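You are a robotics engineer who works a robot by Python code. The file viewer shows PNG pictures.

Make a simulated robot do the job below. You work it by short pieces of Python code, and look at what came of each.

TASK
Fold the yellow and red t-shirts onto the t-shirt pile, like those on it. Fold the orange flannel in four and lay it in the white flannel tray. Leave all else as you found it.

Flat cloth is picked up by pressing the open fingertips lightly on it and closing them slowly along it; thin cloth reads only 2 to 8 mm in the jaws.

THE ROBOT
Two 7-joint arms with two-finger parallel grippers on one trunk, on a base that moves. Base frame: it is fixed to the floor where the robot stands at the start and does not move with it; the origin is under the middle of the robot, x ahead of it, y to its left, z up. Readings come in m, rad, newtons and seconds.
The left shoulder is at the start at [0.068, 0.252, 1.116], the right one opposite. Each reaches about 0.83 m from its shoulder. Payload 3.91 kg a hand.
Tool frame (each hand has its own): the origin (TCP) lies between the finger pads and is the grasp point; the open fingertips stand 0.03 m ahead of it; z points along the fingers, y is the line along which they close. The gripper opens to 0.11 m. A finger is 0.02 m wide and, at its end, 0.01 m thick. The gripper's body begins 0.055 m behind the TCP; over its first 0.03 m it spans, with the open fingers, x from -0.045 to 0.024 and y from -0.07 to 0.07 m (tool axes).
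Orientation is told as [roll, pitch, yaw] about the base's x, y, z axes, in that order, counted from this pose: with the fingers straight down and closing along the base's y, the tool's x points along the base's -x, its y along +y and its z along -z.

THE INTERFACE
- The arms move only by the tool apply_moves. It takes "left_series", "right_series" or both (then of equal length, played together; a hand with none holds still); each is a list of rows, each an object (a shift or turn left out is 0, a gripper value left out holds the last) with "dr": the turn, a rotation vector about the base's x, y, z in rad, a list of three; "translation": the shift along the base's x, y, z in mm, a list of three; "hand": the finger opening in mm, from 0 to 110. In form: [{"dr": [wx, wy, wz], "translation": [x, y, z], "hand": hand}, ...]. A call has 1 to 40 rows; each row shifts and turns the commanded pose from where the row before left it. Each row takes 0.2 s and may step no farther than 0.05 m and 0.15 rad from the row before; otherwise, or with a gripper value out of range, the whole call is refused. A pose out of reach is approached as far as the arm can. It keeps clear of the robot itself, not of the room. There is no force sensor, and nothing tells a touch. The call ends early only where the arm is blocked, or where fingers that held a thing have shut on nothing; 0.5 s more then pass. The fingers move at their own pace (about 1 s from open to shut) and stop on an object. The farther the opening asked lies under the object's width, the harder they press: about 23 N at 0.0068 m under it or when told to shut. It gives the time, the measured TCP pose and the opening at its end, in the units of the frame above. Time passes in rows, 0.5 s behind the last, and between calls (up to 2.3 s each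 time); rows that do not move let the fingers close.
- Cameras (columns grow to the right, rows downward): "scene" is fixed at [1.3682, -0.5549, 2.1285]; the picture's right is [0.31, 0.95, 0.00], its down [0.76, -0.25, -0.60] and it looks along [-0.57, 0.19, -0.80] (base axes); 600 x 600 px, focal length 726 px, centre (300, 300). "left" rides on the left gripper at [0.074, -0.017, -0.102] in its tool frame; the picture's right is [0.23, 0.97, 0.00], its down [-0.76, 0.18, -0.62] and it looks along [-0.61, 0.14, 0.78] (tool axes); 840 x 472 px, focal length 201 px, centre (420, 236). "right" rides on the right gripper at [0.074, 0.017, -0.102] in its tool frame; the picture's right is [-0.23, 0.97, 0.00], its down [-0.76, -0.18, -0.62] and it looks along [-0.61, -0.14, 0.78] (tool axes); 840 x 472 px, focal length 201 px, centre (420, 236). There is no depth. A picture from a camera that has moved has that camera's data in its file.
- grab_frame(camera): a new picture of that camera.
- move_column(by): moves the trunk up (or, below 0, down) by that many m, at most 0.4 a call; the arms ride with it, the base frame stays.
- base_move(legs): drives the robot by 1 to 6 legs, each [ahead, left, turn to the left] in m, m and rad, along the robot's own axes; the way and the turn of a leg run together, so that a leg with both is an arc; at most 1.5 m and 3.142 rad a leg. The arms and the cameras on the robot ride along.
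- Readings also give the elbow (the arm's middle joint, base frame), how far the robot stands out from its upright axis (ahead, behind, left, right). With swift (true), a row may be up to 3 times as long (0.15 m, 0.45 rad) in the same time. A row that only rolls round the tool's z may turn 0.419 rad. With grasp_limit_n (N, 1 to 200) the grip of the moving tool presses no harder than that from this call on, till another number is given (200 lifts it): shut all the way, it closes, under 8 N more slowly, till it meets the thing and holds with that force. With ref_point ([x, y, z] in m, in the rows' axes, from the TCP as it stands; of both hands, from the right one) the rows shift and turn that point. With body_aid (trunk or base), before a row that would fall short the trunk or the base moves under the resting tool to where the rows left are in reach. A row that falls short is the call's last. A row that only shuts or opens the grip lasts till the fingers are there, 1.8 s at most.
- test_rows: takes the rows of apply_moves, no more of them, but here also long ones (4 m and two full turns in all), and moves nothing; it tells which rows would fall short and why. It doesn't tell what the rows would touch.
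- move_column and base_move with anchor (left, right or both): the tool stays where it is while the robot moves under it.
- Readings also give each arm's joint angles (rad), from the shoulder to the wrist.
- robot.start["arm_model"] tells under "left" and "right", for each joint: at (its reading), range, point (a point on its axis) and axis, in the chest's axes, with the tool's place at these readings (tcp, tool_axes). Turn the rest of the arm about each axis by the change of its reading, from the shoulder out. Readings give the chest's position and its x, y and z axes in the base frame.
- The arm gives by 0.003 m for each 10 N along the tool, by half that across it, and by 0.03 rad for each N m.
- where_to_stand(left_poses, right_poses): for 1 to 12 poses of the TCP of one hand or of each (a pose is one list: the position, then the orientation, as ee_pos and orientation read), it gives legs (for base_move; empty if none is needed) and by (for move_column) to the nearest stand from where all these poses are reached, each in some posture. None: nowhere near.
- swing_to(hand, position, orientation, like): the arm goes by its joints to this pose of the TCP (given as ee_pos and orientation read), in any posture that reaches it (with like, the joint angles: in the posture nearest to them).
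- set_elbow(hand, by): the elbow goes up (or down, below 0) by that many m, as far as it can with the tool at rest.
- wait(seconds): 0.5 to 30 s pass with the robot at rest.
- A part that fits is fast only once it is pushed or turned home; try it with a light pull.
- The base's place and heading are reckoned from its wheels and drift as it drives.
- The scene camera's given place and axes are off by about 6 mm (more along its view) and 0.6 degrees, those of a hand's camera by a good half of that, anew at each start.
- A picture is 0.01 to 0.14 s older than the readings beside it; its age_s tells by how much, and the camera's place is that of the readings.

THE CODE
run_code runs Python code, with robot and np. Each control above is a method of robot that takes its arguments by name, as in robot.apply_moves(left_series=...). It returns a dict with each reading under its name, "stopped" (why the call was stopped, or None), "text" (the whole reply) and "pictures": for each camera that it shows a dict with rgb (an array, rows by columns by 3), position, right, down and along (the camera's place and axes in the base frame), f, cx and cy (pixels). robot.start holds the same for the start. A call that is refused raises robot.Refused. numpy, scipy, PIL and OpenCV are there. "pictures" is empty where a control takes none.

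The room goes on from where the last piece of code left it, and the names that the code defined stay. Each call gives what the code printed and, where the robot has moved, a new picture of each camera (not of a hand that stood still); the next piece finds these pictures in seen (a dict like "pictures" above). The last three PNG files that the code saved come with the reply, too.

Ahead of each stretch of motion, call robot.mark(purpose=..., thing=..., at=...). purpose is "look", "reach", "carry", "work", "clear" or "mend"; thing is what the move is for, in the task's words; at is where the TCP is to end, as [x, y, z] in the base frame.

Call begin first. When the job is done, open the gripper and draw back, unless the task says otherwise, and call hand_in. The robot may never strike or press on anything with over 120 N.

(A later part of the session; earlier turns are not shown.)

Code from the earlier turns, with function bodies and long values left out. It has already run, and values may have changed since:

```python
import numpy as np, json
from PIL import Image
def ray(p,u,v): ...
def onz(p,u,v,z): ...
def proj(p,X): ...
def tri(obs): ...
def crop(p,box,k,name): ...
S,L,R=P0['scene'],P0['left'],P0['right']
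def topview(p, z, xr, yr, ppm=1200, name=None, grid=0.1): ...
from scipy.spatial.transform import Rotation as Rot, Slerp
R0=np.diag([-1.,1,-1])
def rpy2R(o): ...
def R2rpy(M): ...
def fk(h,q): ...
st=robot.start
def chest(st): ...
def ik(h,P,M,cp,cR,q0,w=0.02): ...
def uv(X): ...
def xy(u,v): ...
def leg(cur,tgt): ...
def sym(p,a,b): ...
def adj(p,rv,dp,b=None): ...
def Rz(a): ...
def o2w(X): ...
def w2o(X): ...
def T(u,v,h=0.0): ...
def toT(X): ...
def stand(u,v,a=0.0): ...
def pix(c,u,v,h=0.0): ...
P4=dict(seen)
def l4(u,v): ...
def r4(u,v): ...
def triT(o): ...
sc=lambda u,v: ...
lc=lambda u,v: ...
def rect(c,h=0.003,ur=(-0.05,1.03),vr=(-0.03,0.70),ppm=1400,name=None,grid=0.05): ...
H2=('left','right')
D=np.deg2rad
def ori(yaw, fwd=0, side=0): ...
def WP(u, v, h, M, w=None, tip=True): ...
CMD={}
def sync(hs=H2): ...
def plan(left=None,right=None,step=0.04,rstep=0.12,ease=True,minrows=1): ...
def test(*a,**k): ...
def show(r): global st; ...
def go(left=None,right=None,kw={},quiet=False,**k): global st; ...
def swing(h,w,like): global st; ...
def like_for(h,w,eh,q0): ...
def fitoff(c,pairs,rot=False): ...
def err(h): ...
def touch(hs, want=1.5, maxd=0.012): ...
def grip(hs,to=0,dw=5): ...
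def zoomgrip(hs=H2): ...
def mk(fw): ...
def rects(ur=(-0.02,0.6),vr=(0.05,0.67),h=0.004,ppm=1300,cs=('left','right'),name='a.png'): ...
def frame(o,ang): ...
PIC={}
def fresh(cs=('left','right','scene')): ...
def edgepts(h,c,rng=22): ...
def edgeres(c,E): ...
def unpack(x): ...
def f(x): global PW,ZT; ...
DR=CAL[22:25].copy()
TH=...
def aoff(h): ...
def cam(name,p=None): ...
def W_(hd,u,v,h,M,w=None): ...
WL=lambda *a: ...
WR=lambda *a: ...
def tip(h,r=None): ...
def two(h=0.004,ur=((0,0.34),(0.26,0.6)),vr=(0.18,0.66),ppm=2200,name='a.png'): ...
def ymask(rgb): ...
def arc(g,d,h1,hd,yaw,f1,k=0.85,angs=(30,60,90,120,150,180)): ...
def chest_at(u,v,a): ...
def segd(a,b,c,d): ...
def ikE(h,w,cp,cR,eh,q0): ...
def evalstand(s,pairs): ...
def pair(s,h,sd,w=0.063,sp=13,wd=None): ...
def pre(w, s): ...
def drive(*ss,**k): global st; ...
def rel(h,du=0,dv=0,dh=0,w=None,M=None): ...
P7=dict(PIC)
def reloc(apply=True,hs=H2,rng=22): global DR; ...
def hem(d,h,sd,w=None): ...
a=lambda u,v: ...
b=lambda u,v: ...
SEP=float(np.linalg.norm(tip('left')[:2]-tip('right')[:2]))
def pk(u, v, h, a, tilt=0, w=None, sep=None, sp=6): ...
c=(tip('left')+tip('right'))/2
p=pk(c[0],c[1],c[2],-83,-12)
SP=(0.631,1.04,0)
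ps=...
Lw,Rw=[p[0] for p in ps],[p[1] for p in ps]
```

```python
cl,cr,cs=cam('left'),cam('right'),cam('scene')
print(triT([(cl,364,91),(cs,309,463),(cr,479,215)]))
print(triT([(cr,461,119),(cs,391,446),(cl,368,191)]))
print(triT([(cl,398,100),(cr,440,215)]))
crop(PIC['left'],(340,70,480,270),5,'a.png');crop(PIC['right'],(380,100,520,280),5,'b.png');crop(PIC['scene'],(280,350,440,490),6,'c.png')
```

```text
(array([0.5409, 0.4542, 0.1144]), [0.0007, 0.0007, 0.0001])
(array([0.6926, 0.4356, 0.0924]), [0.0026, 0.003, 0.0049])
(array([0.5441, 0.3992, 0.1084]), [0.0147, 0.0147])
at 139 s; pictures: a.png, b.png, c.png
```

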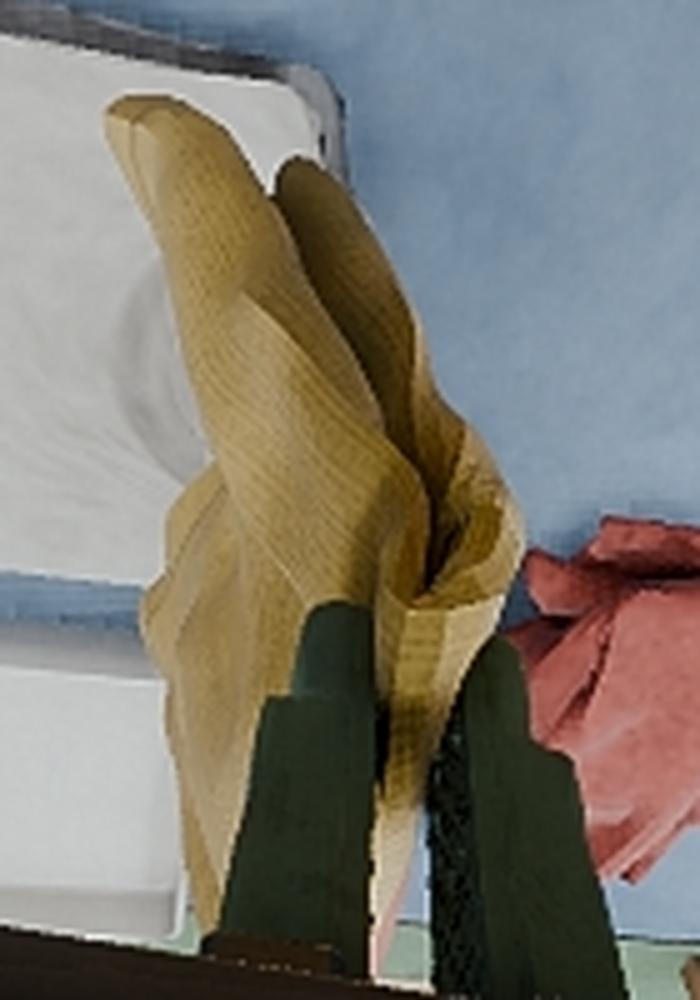

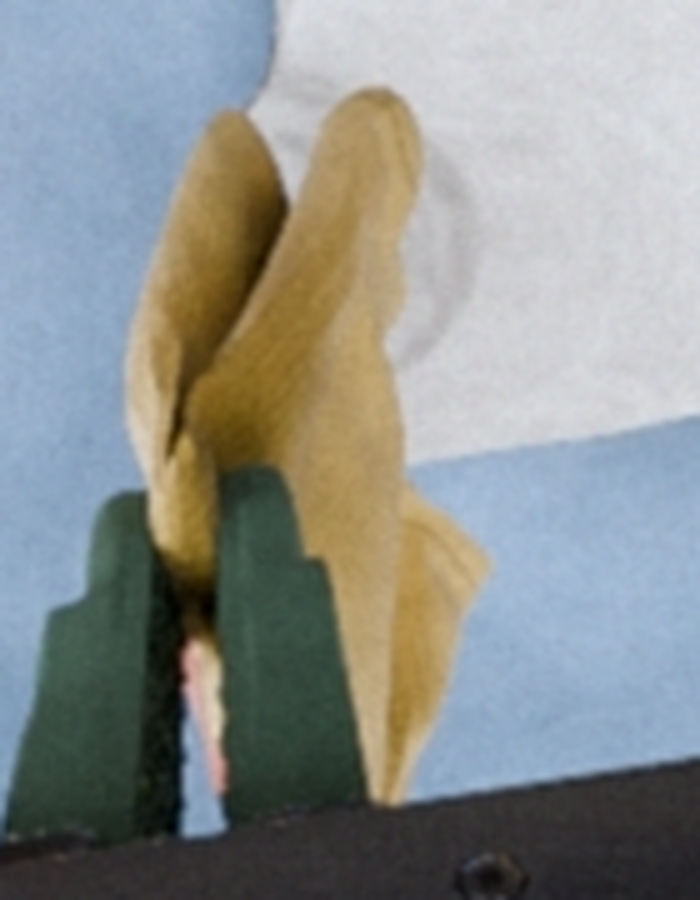

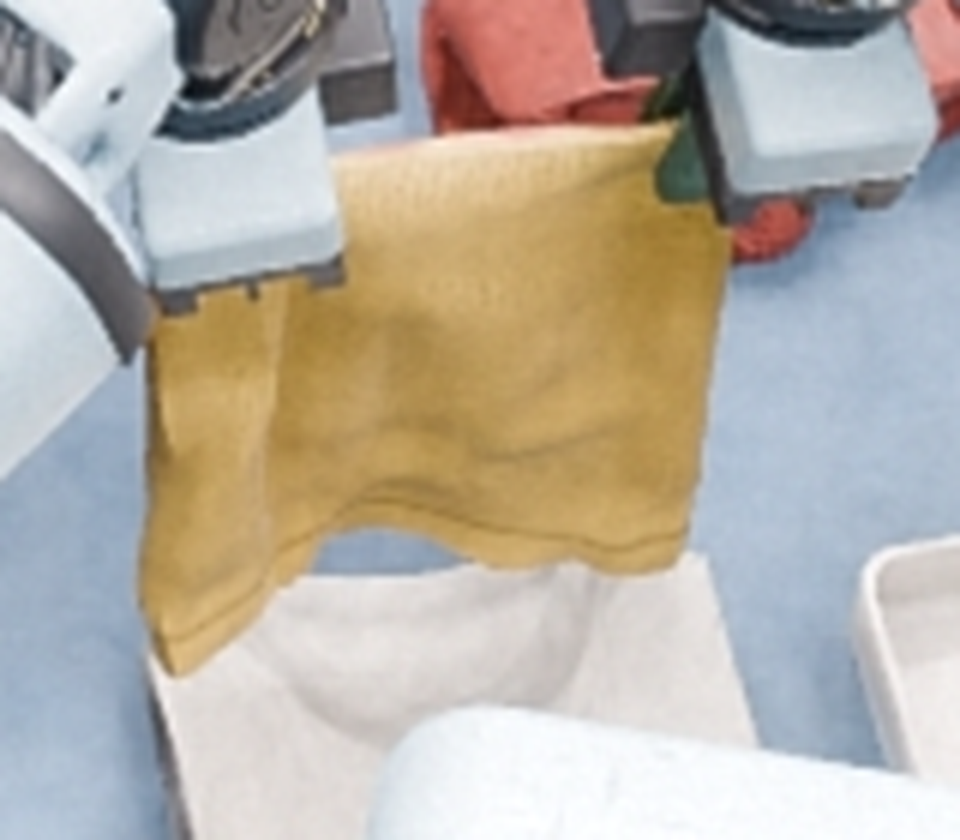

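```python
def go2(ps,**k): return go([p[0] for p in ps],[p[1] for p in ps],**k)
def test2(ps,**k): return test([p[0] for p in ps],[p[1] for p in ps],**k)
UP=0.636
rest=[pk(UP,0.47,0.205,0,48),pk(UP,0.535,0.145,0,52),pk(UP,0.575,0.085,0,55),pk(UP,0.586,0.058,0,55)]
test2([pk(UP,0.39,0.24,0,42)]+rest,step=0.025)
go2([pk(UP,0.39,0.24,0,42)],step=0.025,rstep=0.1);fresh()
crop(PIC['left'],(250,20,520,270),4,'a.png');crop(PIC['right'],(340,40,610,280),4,'b.png')
```

```text
rows 18
every row is in reach
t 140.8 stopped None
left tip [0.5757 0.39   0.24  ] err mm [-0.  -0.1 -0.1] w 0.0094 q [2.4, 0.44, -1.67, 1.73, 1.19, -1.25, -0.25] elb [0.27 0.66 0.4 ]
right tip [0.6954 0.3897 0.24  ] err mm [-0.4 -0.8 -0. ] w 0.0074 q [2.28, 0.45, -1.52, 1.71, 1.1, -1.38, -0.28] elb [1.   0.64 0.36]
base [0.641  1.0205] 0.017 chest z 1.1254
at 142 s; pictures: scene, right, left, a.png, b.png
```

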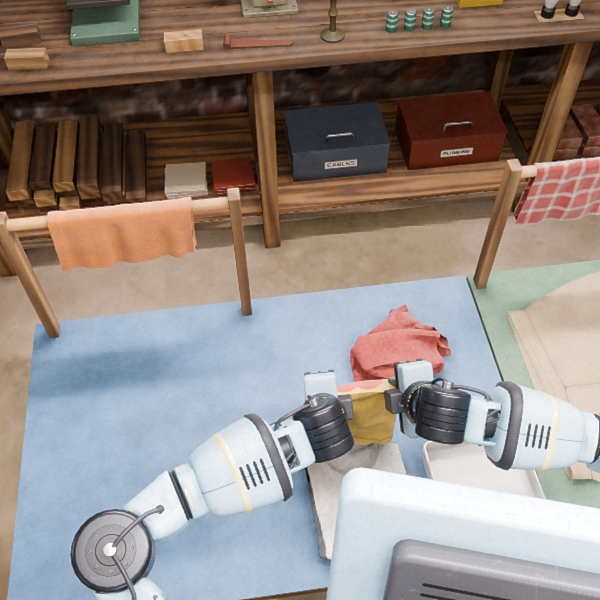

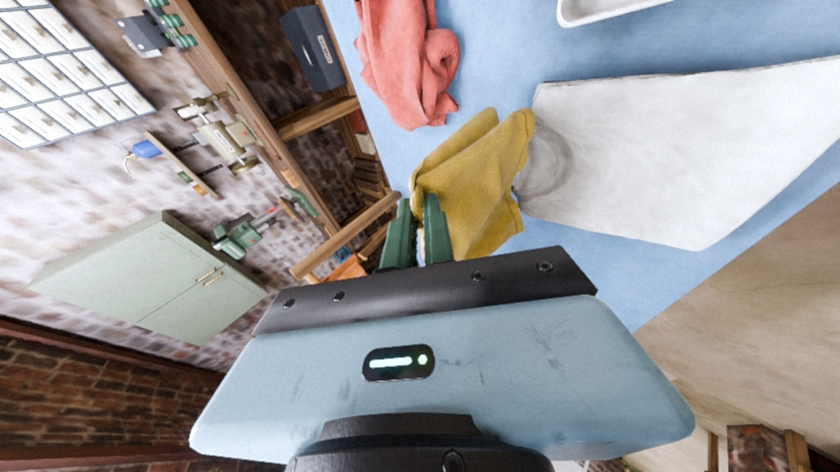

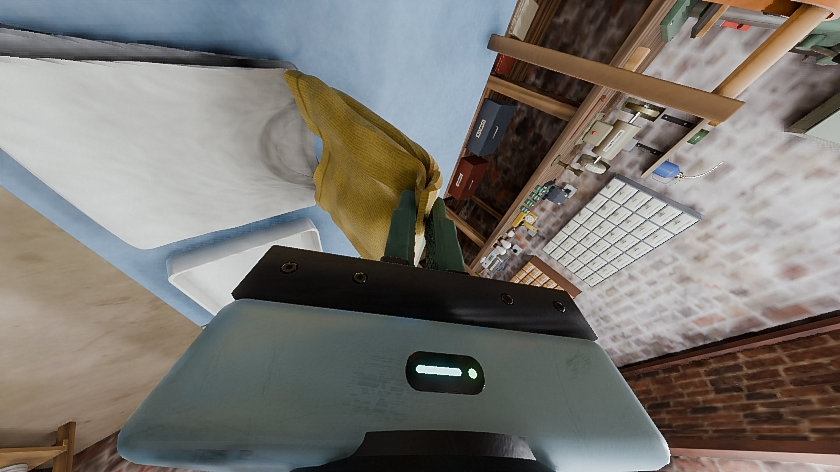

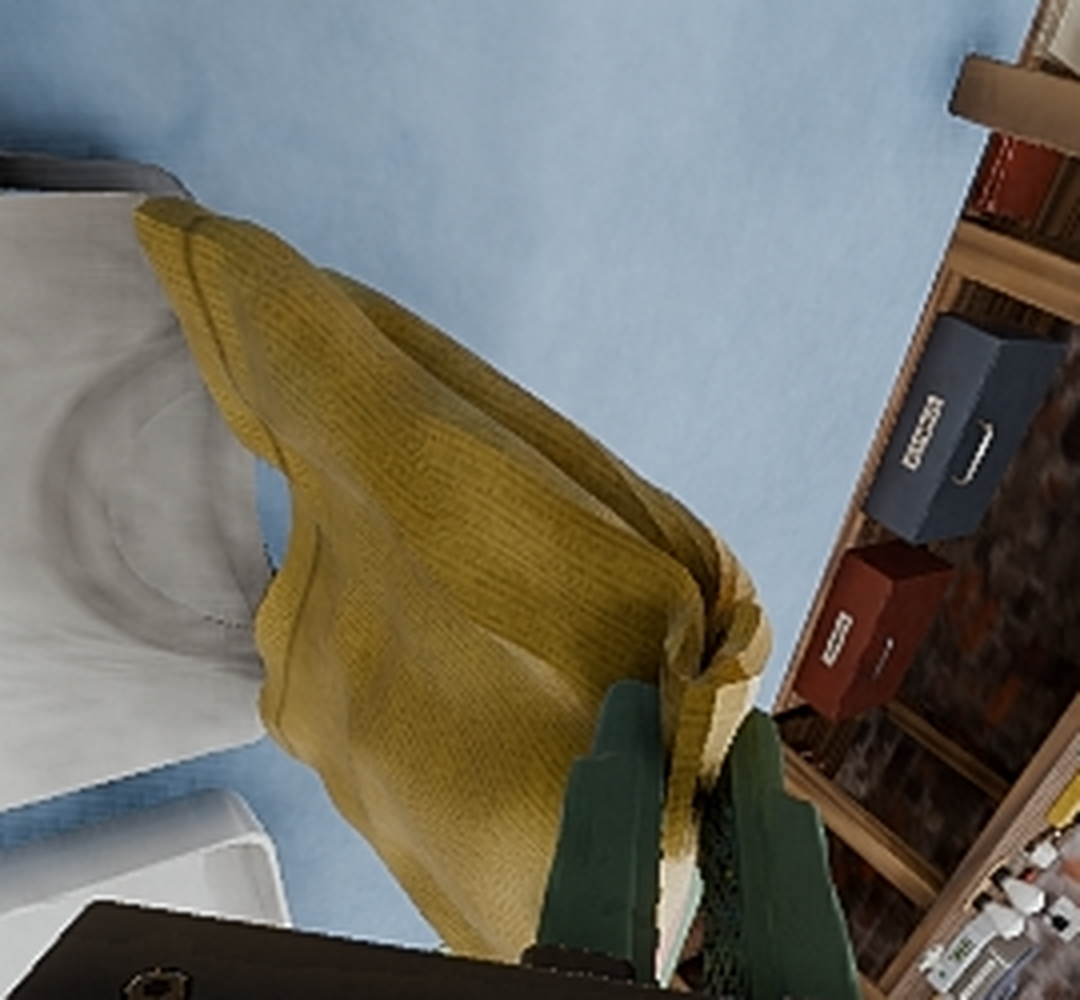

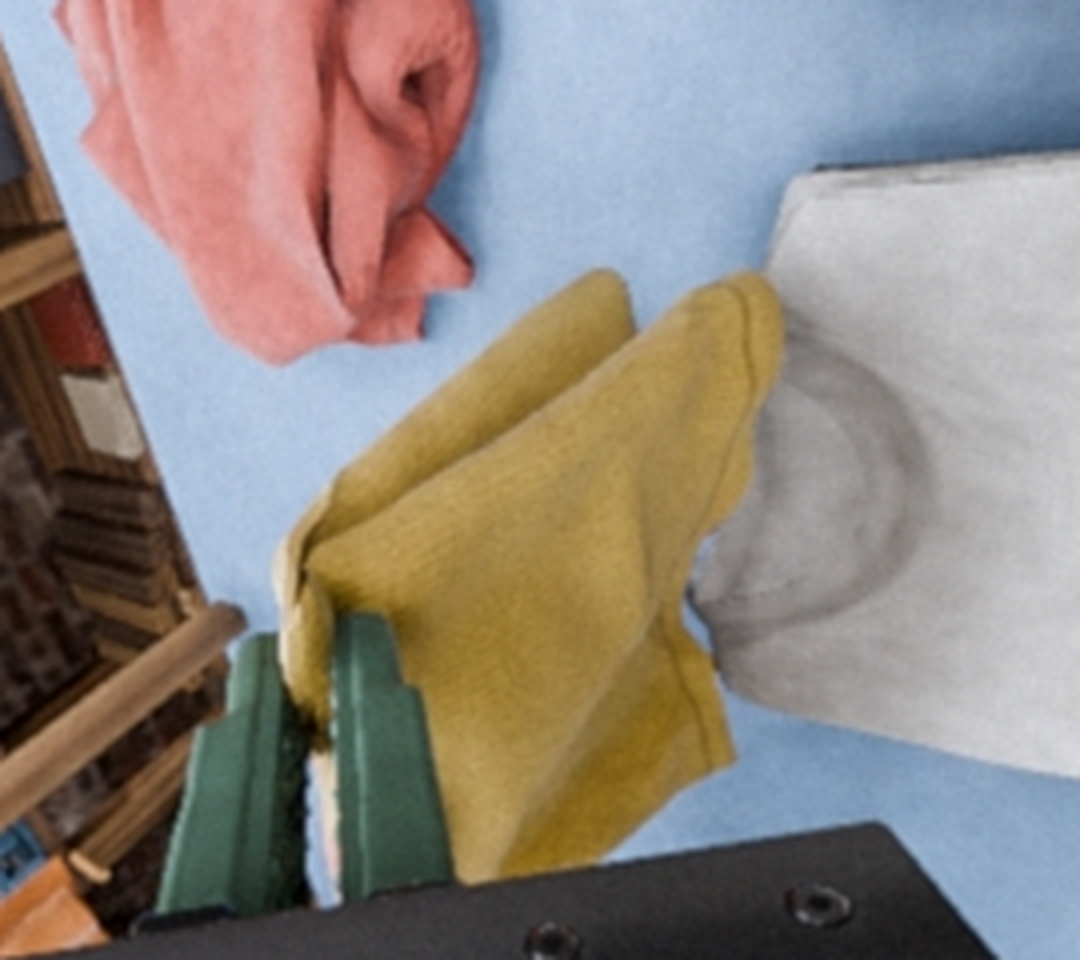

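```python
cl,cr,cs=cam('left'),cam('right'),cam('scene')
a=lambda u,v:(cl,250+u/4,20+v/4);b=lambda u,v:(cr,340+u/4,40+v/4)
print(triT([a(137,212),b(735,763)]));print(triT([a(262,715),b(772,285)]));print(triT([a(290,490),b(688,590)]))
```

```text
(array([0.5391, 0.4211, 0.0722]), [0.002, 0.002])
(array([0.6999, 0.4029, 0.0465]), [0.0026, 0.0026])
(array([0.6064, 0.392 , 0.0633]), [0.0007, 0.0007])
at 142 s; pictures: none, as the robot has not moved
```

```python
go2([pk(0.641,0.415,0.221,0,45),pk(0.640,0.48,0.20,0,50),pk(0.638,0.54,0.152,0,53),pk(0.636,0.574,0.10,0,55),pk(0.635,0.582,0.061,0,55)],step=0.022);fresh()
rects(h=0.05,ur=(0.48,0.80),vr=(0.32,0.68),ppm=1600,cs=('left','right','scene'));zoomgrip()
```

```text
t 144.9 stopped None
left tip [0.5748 0.5825 0.0615] err mm [ 0.5 -0.1  0.5] w 0.0092 q [2.1, 0.36, -2.06, 2.44, 0.35, -1.71, 0.58] elb [0.29 0.64 0.29]
right tip [0.6947 0.5822 0.0614] err mm [ 0.1 -0.5  0.4] w 0.0074 q [1.97, 0.41, -1.94, 2.42, 0.32, -1.76, 0.46] elb [0.99 0.63 0.26]
base [0.6409 1.0205] 0.017 chest z 1.127
at 147 s; pictures: scene, right, left, a.png, g.png
```

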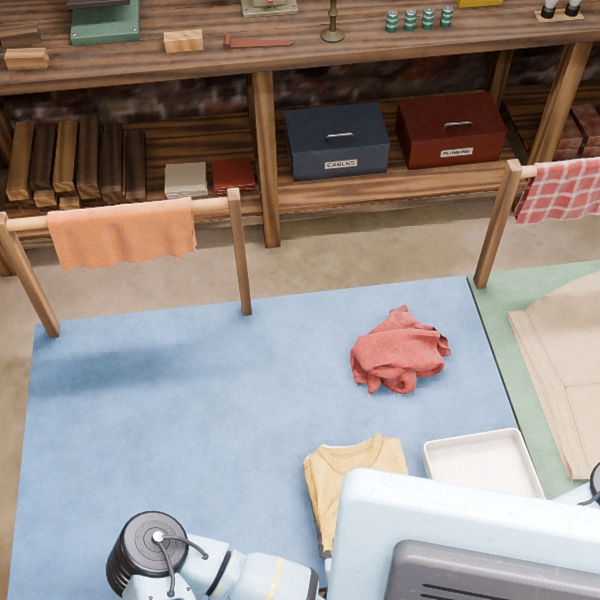

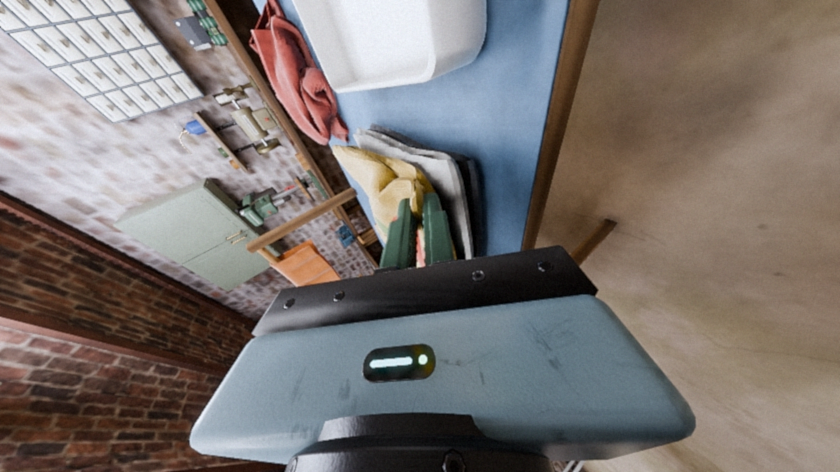

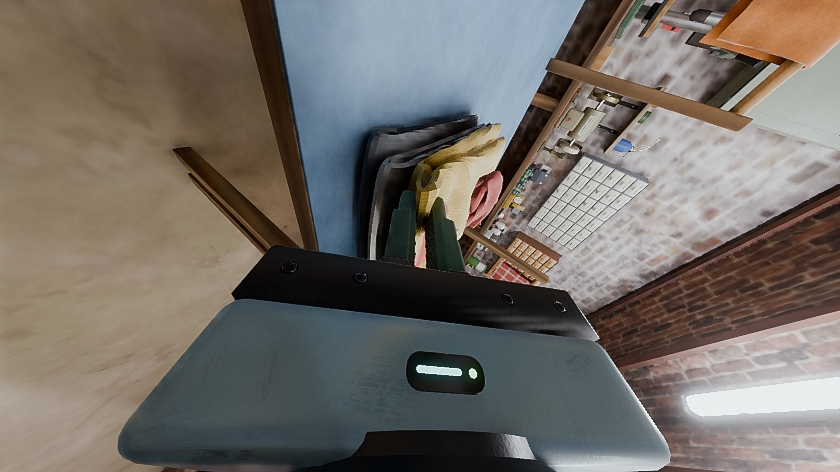

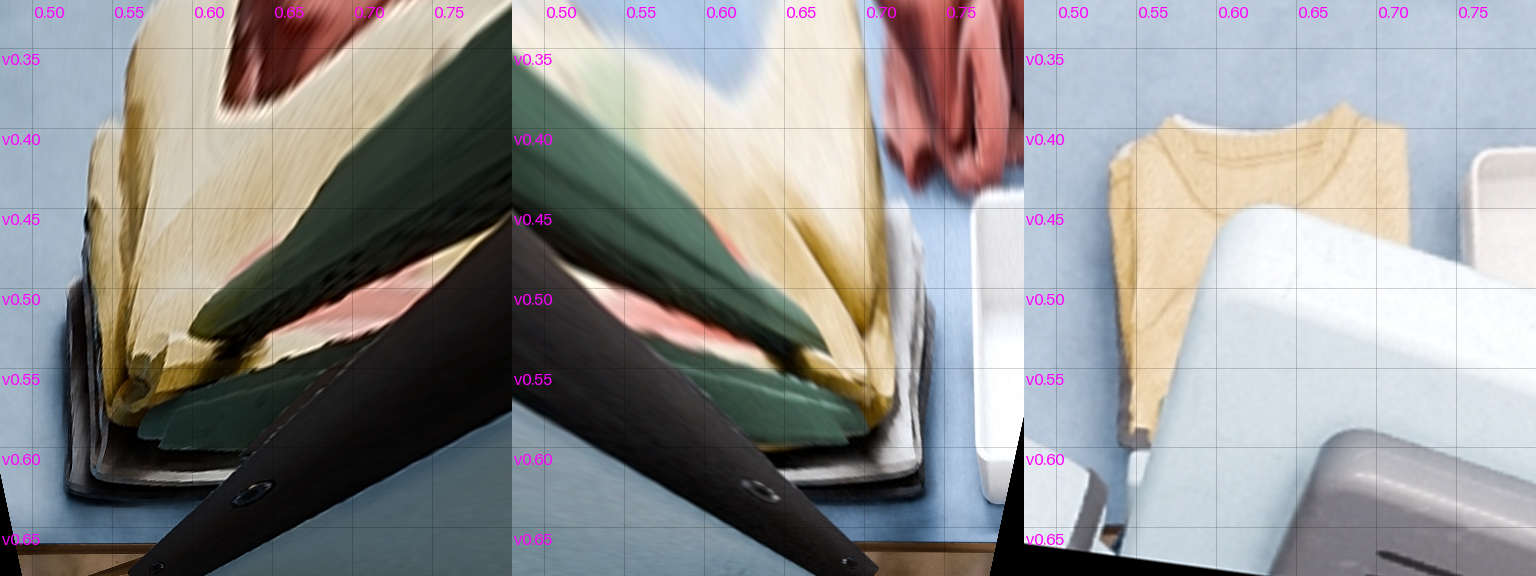

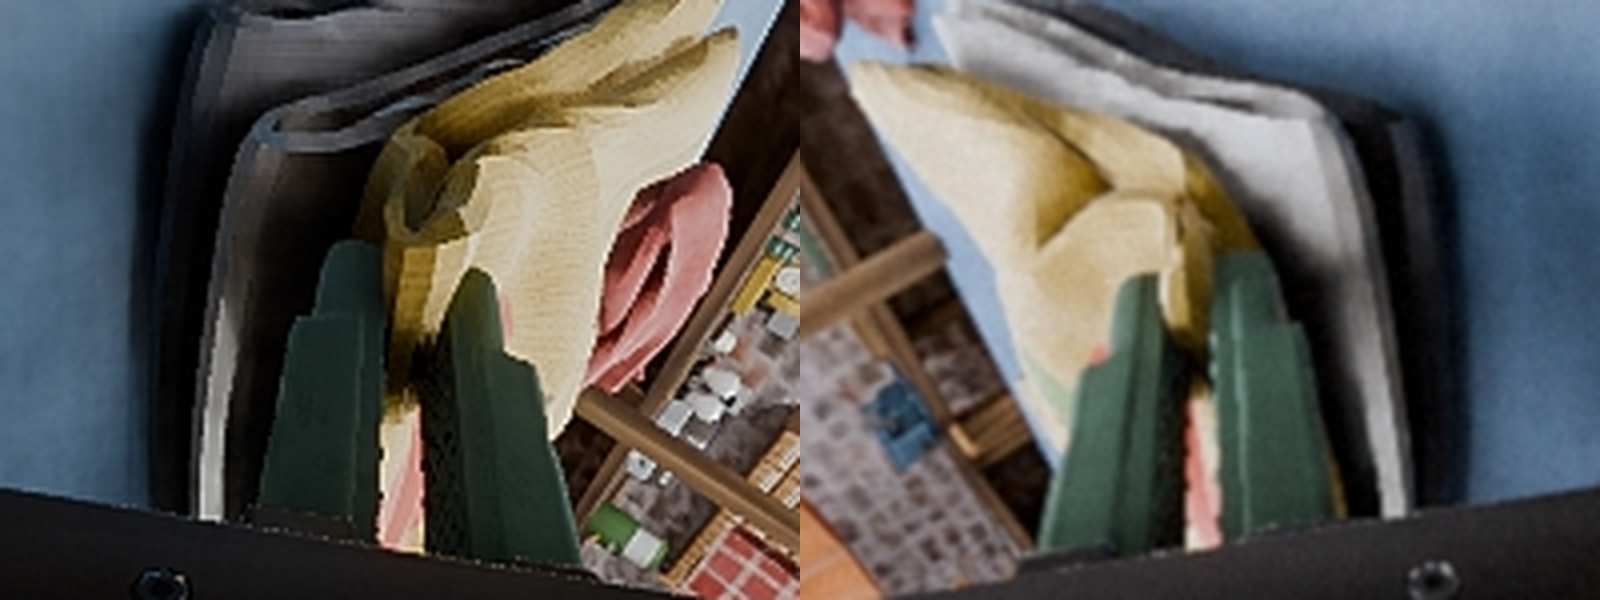

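```python
robot.mark(purpose='clear',thing='yellow t-shirt',at=pk(0.635,0.612,0.085,0,50)[0][0].tolist())
ps=[pk(0.635,0.600,0.070,0,53,28),pk(0.635,0.618,0.085,0,46,28),pk(0.635,0.60,0.14,0,32,34,0.15),pk(0.635,0.50,0.24,0,15,50,0.22)]
test2([pk(0.635,0.582,0.062,0,55,28)]+ps,step=0.025)
go2([pk(0.635,0.582,0.062,0,55,28)],minrows=3,quiet=True,kw=dict(grasp_limit_n=200))
go2(ps,step=0.025);fresh()
rects(h=0.06,ur=(0.48,0.80),vr=(0.32,0.68),ppm=2200,cs=('left','right'))
```

```text
rows 12
left hand would fall short: row 2 (row 2: joint 4 at its end (1 is at the shoulder); short by 0.007 m and 0.017 rad; another posture of the arm reaches the last pose; with body_aid the robot looks for a place from which the rows are in reach)
t 158.5 stopped None
left tip [0.5758 0.607  0.074 ] err mm [ 129.    29.9 -175.7] w 0.0283 q [2.11, 0.37, -1.97, 2.51, 0.5, -1.74, 0.57] elb [0.29 0.64 0.3 ]
right tip [0.695  0.6145 0.0785] err mm [ 118.9  -70.6 -170.5] w 0.0283 q [1.97, 0.41, -1.82, 2.5, 0.51, -1.82, 0.46] elb [0.99 0.63 0.26]
base [0.641  1.0205] 0.017 chest z 1.1269
at 159 s; pictures: scene, right, left, a.png
```

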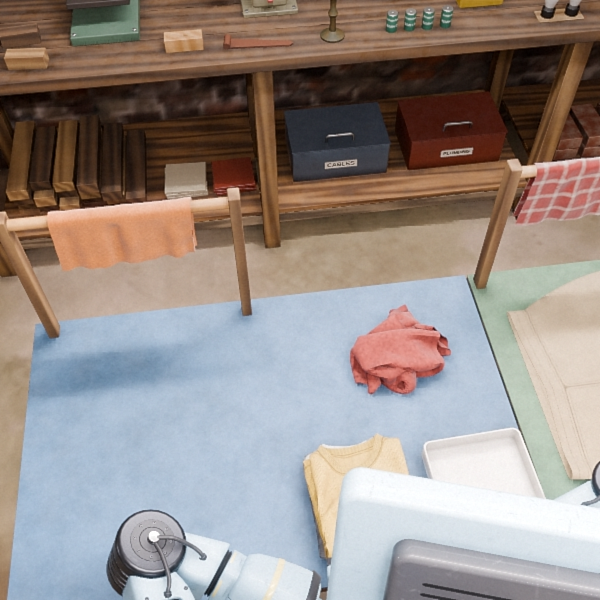

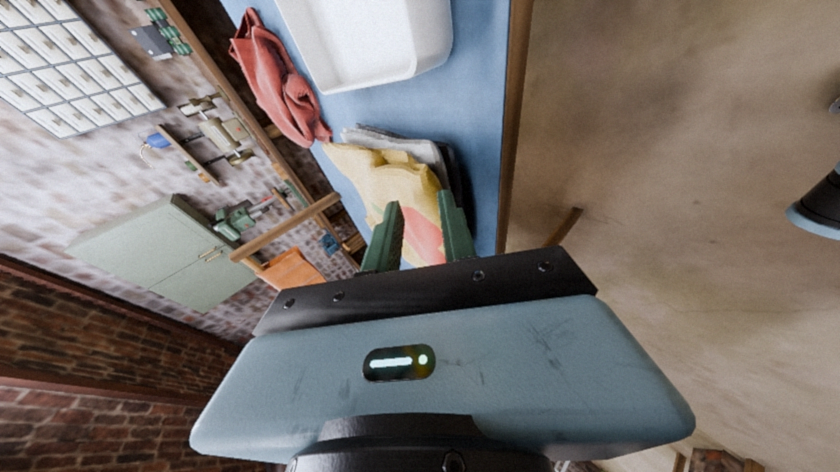

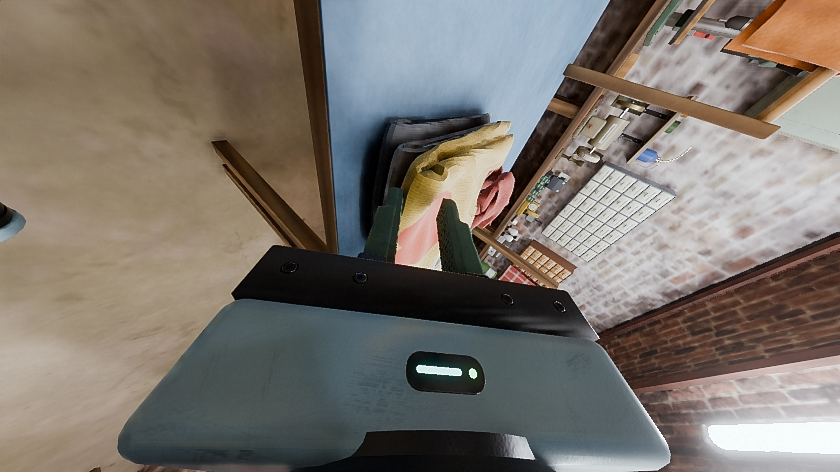

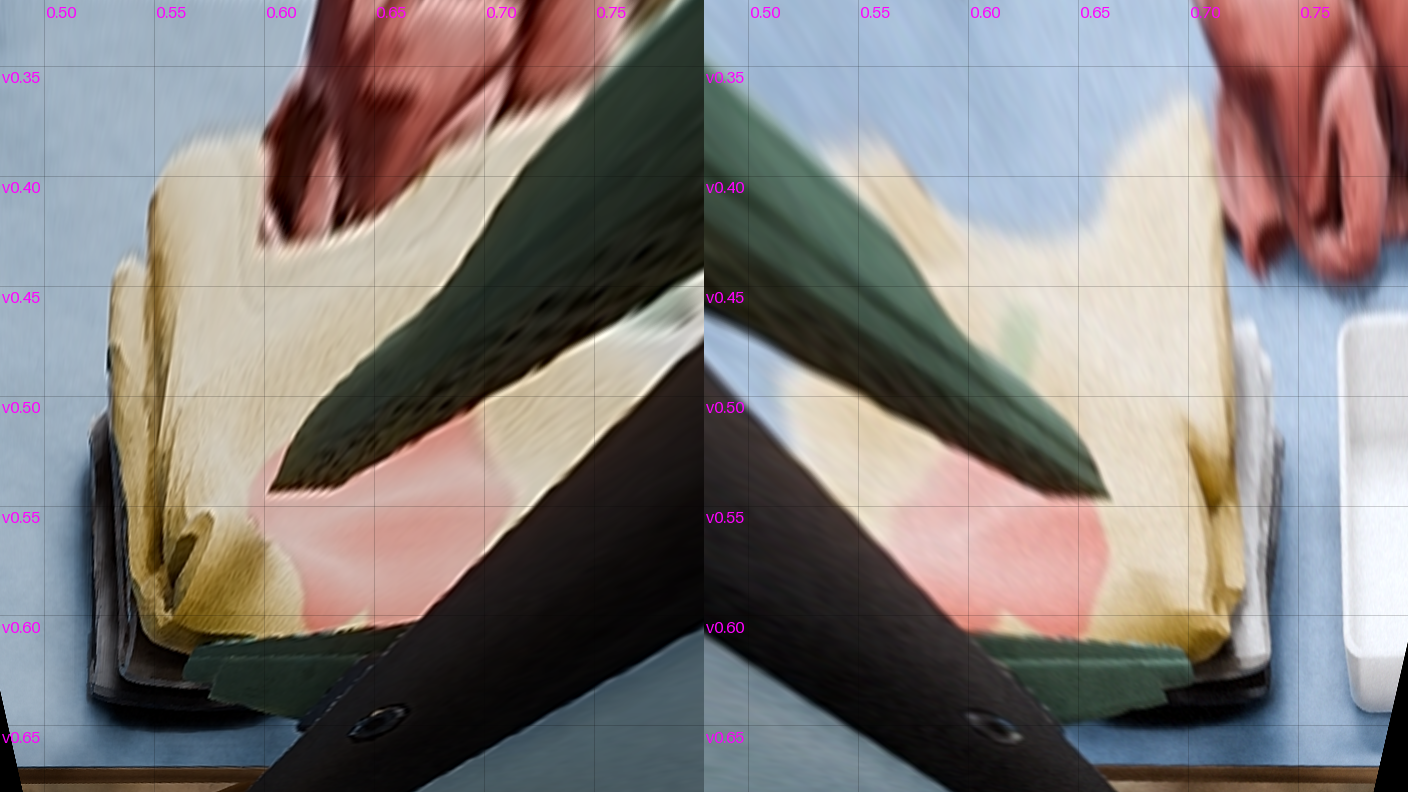

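```python
print(st['text'][:700])
_go=go
def go(left=None,right=None,kw={},quiet=False,check=True,**k):
    if check:
        out,end=plan(left,right,**k);t=robot.test_rows(**{a:b[:40] for a,b in out.items()})['text']
        if 'every row is in reach' not in t: raise RuntimeError(t)
    r=_go(left,right,kw,quiet,**k)
    bad=[h for h,w in(('left',left),('right',right)) if w and np.linalg.norm(err(h))>8]
    if bad: print('SHORT',bad,r['text'][:400]);sync(bad)
    return r
sync();CMD['left']=CMD['left'][:2]+(28,);CMD['right']=CMD['right'][:2]+(28,)
ps=[pk(0.635,0.617,0.10,0,38,28),pk(0.635,0.60,0.15,0,28,34,0.15),pk(0.635,0.50,0.24,0,15,50,0.22)]
test2(ps,step=0.03)
```

```text
t: 158.5
left_ee_pos: [1.0253, -0.3836, 0.9129]
left_orientation: [0.88, -0.066, 1.325]
left_width: 0.0283
left_joint angles: [2.11, 0.367, -1.967, 2.508, 0.501, -1.735, 0.572]
left_elbow: [0.985, -0.6631, 1.1191]
left hand out of reach, approached as far as the arm can: row 2 (row 2: joint 4 at its end (1 is at the shoulder); short by 0.008 m and 0.035 rad)
right_ee_pos: [1.0455, -0.2577, 0.9171]
right_orientation: [-0.845, -0.07, -1.658]
right_width: 0.0283
right_joint angles: [1.974, 0.407, -1.815, 2.505, 0.513, -1.819, 0.457]
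right_elbow: [1.0949, 0.0309, 1.0809]
left joints allow a turn about the tool's z of: [2.618, -4.189]
right joints allow a turn about the tool's z of: [2.967, -3.31
rows 10
every row is in reach
at 159 s; pictures: scene
```

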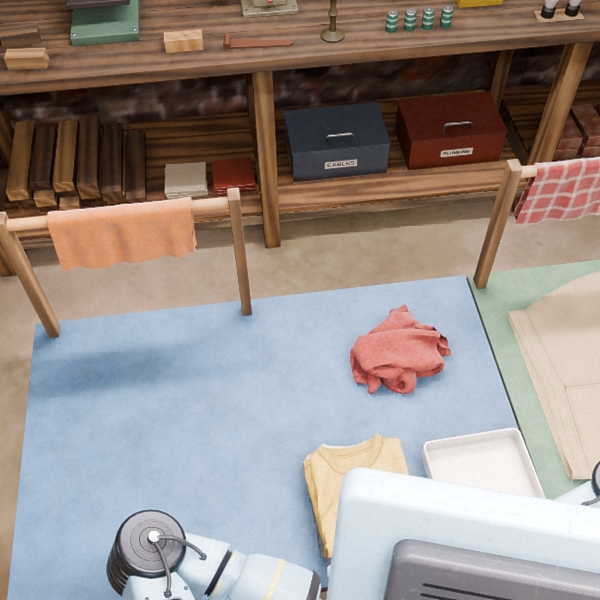

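```python
go2(ps,step=0.03);sync();fresh()
rects(h=0.06,ur=(0.48,0.80),vr=(0.32,0.68),ppm=2200,cs=('left','right'))
```

```text
t 161.0 stopped None
left tip [0.5248 0.4998 0.2408] err mm [-0.4 -0.1  0.9] w 0.0504 q [2.37, 0.58, -1.48, 1.8, 1.68, -1.57, -0.36] elb [0.23 0.68 0.39]
right tip [0.7453 0.4994 0.24  ] err mm [-0.5  0.4  0. ] w 0.0504 q [2.22, 0.56, -1.29, 1.8, 1.56, -1.71, -0.33] elb [1.04 0.66 0.35]
base [0.641  1.0205] 0.017 chest z 1.1254
at 161 s; pictures: scene, right, left, a.png
```

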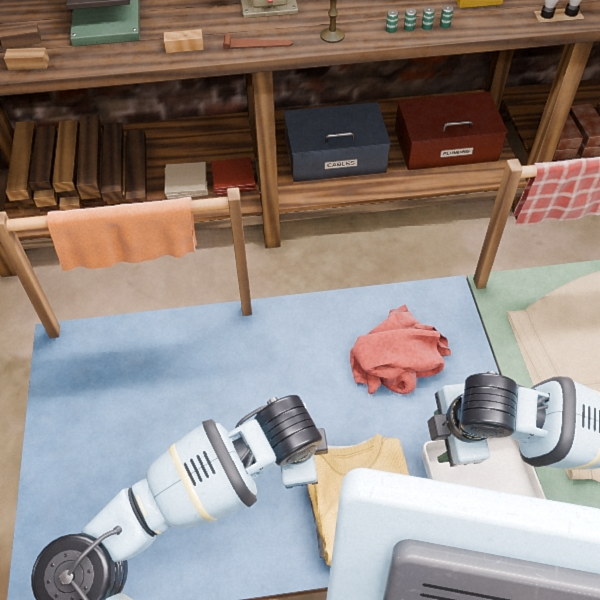

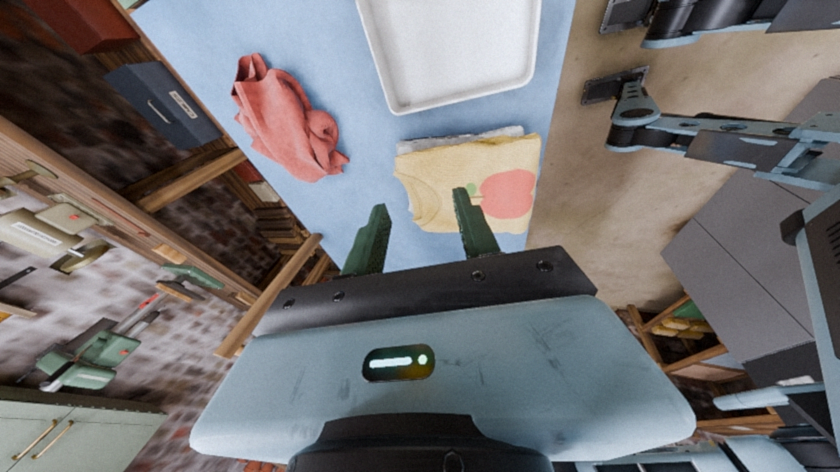

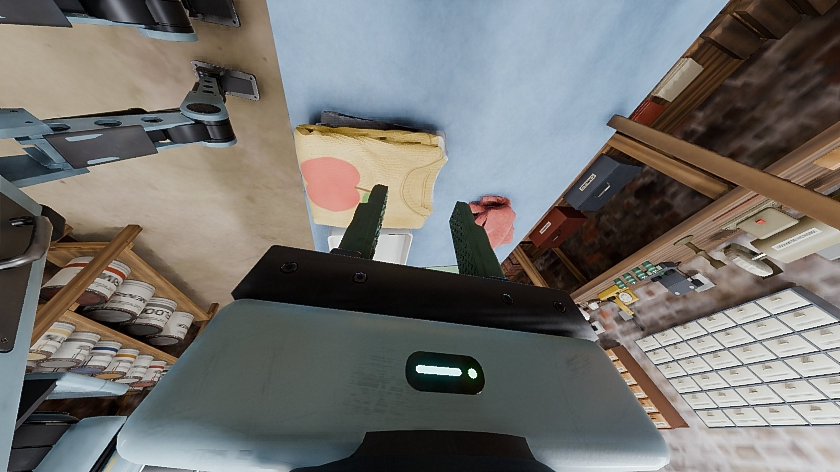

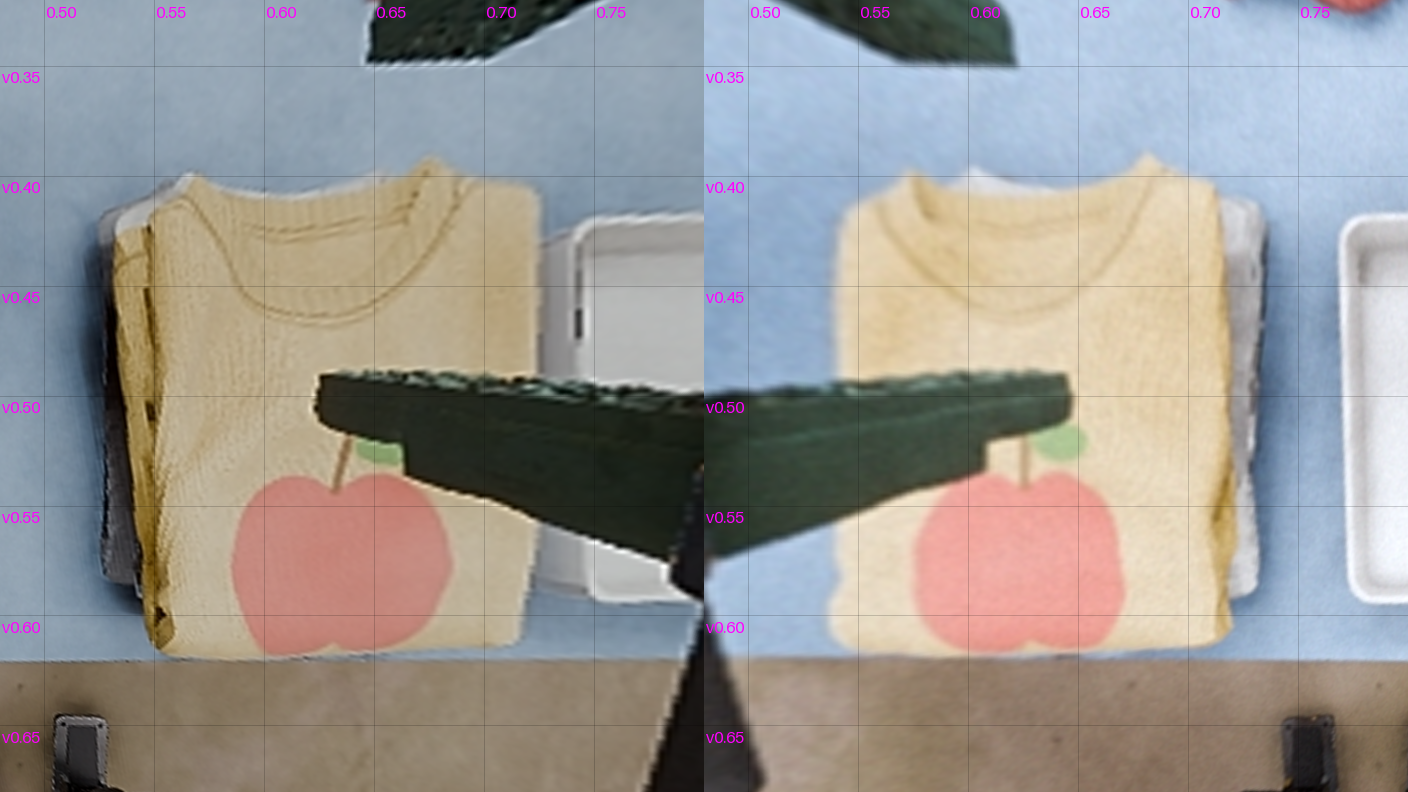

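```python
def sheet(items,name,size=760):
    ims=[]
    for p,box in items:
        im=Image.fromarray(p['rgb']).crop(box);k=size/max(im.size);ims.append(im.resize((int(im.width*k),int(im.height*k)),Image.LANCZOS))
    im=Image.new('RGB',(size*2,size*((len(ims)+1)//2)))
    for i,m in enumerate(ims): im.paste(m,(size*(i%2),size*(i//2)))
    im.save(name)
sheet([(PIC['scene'],(340,295,460,405)),(PIC['right'],(220,45,360,190)),(L,(335,170,425,245)),(P7['left'],(605,195,835,305))],'a.png')
sheet([(P7['right'],(10,165,225,290)),(P4['left'],(220,178,305,245))],'b.png')
```

```text
at 161 s; pictures: a.png, b.png
```

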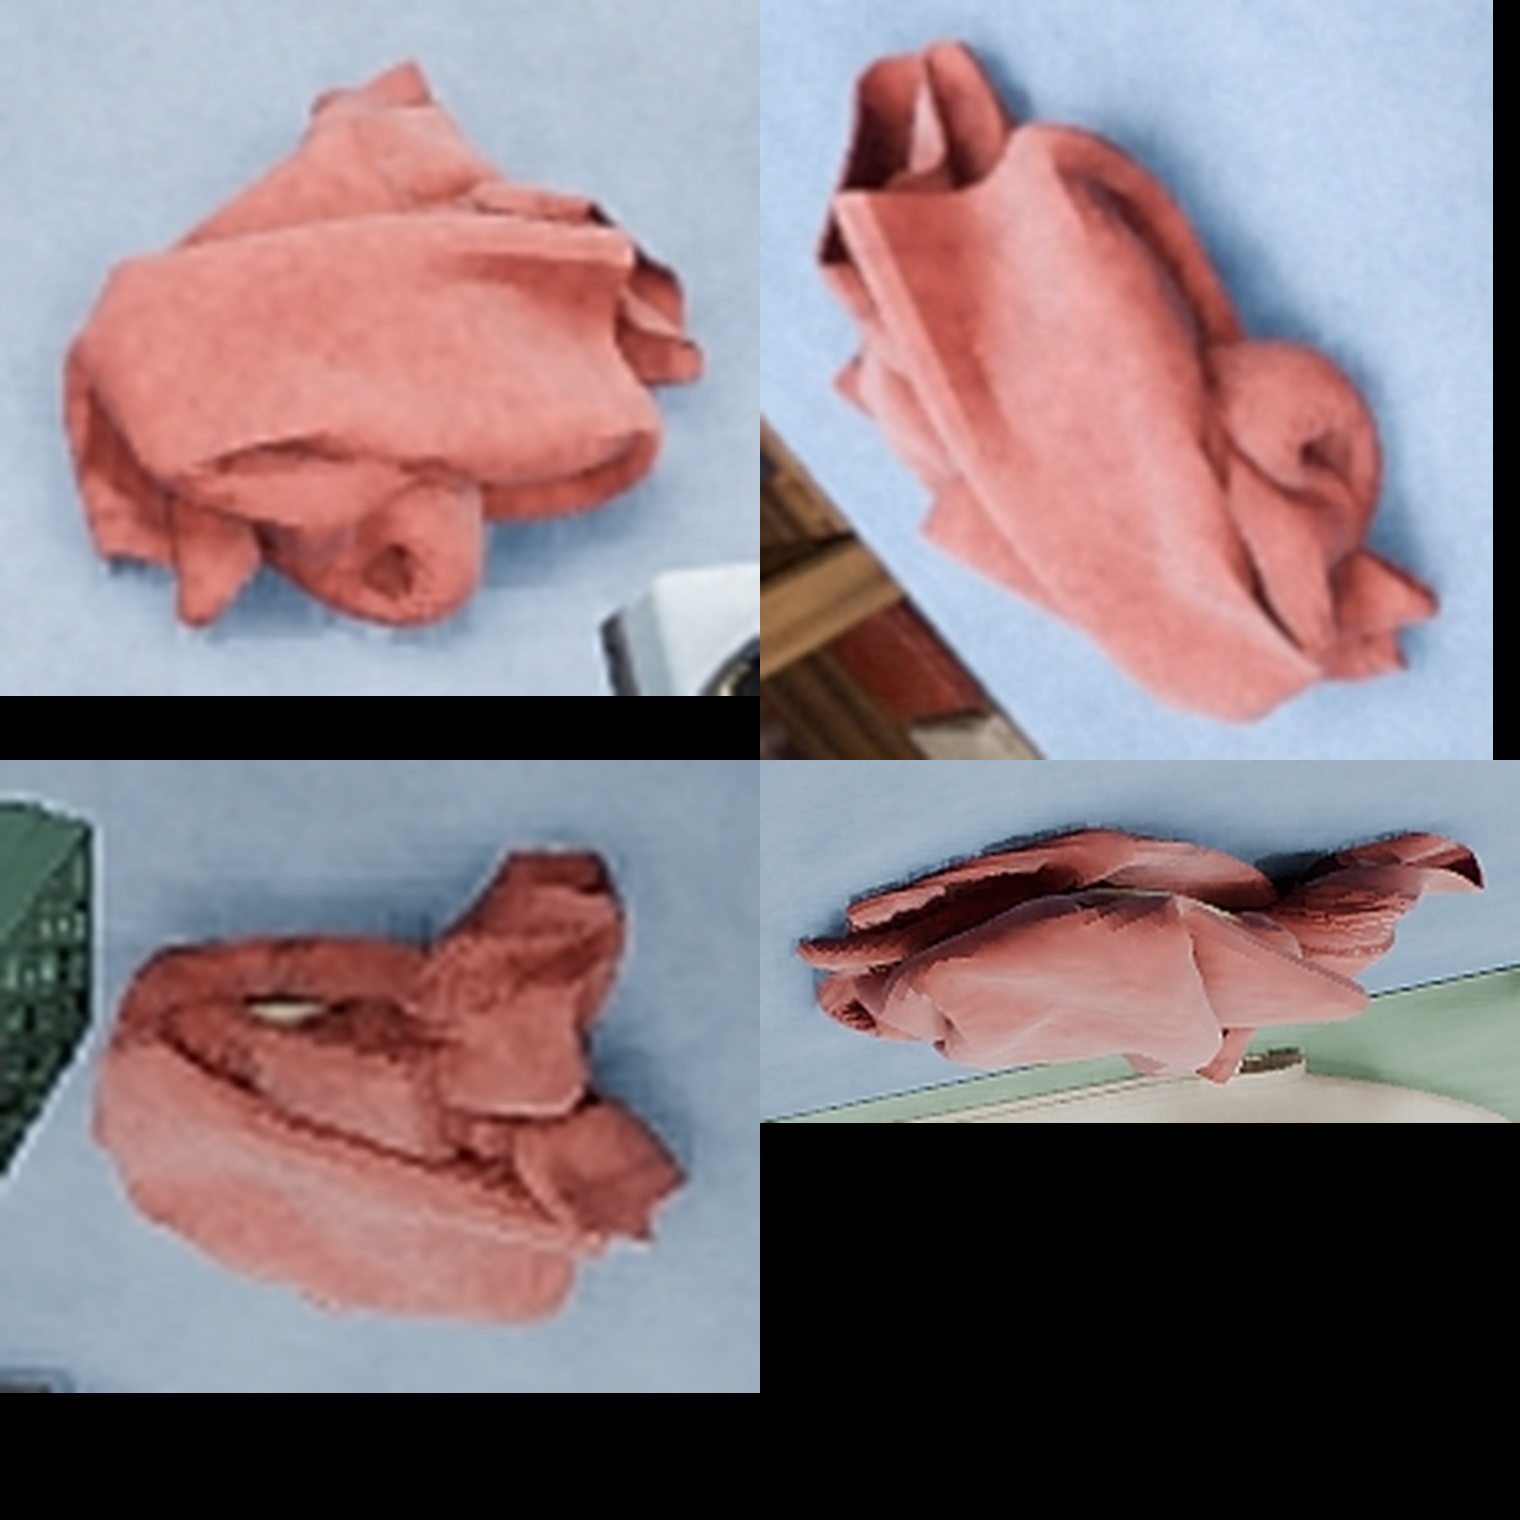

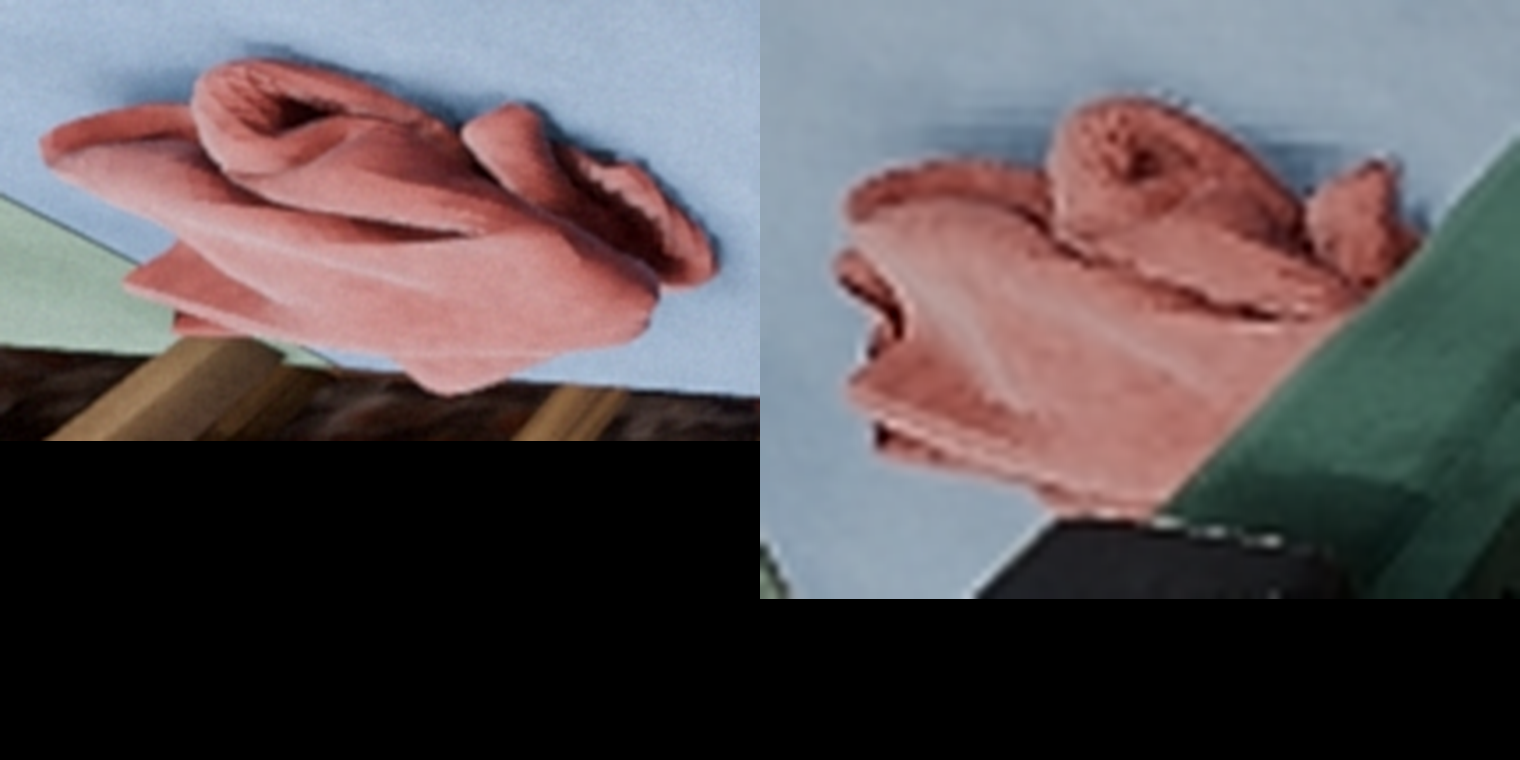

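```python
robot.mark(purpose='reach',thing='red t-shirt',at=T(0.86,0.16,0.10).tolist())
drive((0.74,0.79,0));fresh();reloc(False)
```

```text
t 167.2 stopped stopped in leg 1: the robot was blocked (the scanner: something stands in the base's way); the commanded pose is now the measured one
left tip [0.6192 0.2961 0.2404] err mm [0. 0. 0.] w 0.0504 q [2.37, 0.58, -1.48, 1.81, 1.67, -1.57, -0.36] elb [0.32 0.47 0.39]
right tip [0.8395 0.2995 0.2397] err mm [0. 0. 0.] w 0.0504 q [2.22, 0.56, -1.29, 1.8, 1.56, -1.71, -0.33] elb [1.13 0.46 0.35]
base [0.7272 0.8225] 0.002 chest z 1.1256
reloc [-0.0014 -0.0003 -0.0037] {'left': [18, 0, 2, 0], 'right': [15, 18, 4, 0]} med 0.19
at 167 s; pictures: scene, right, left
```

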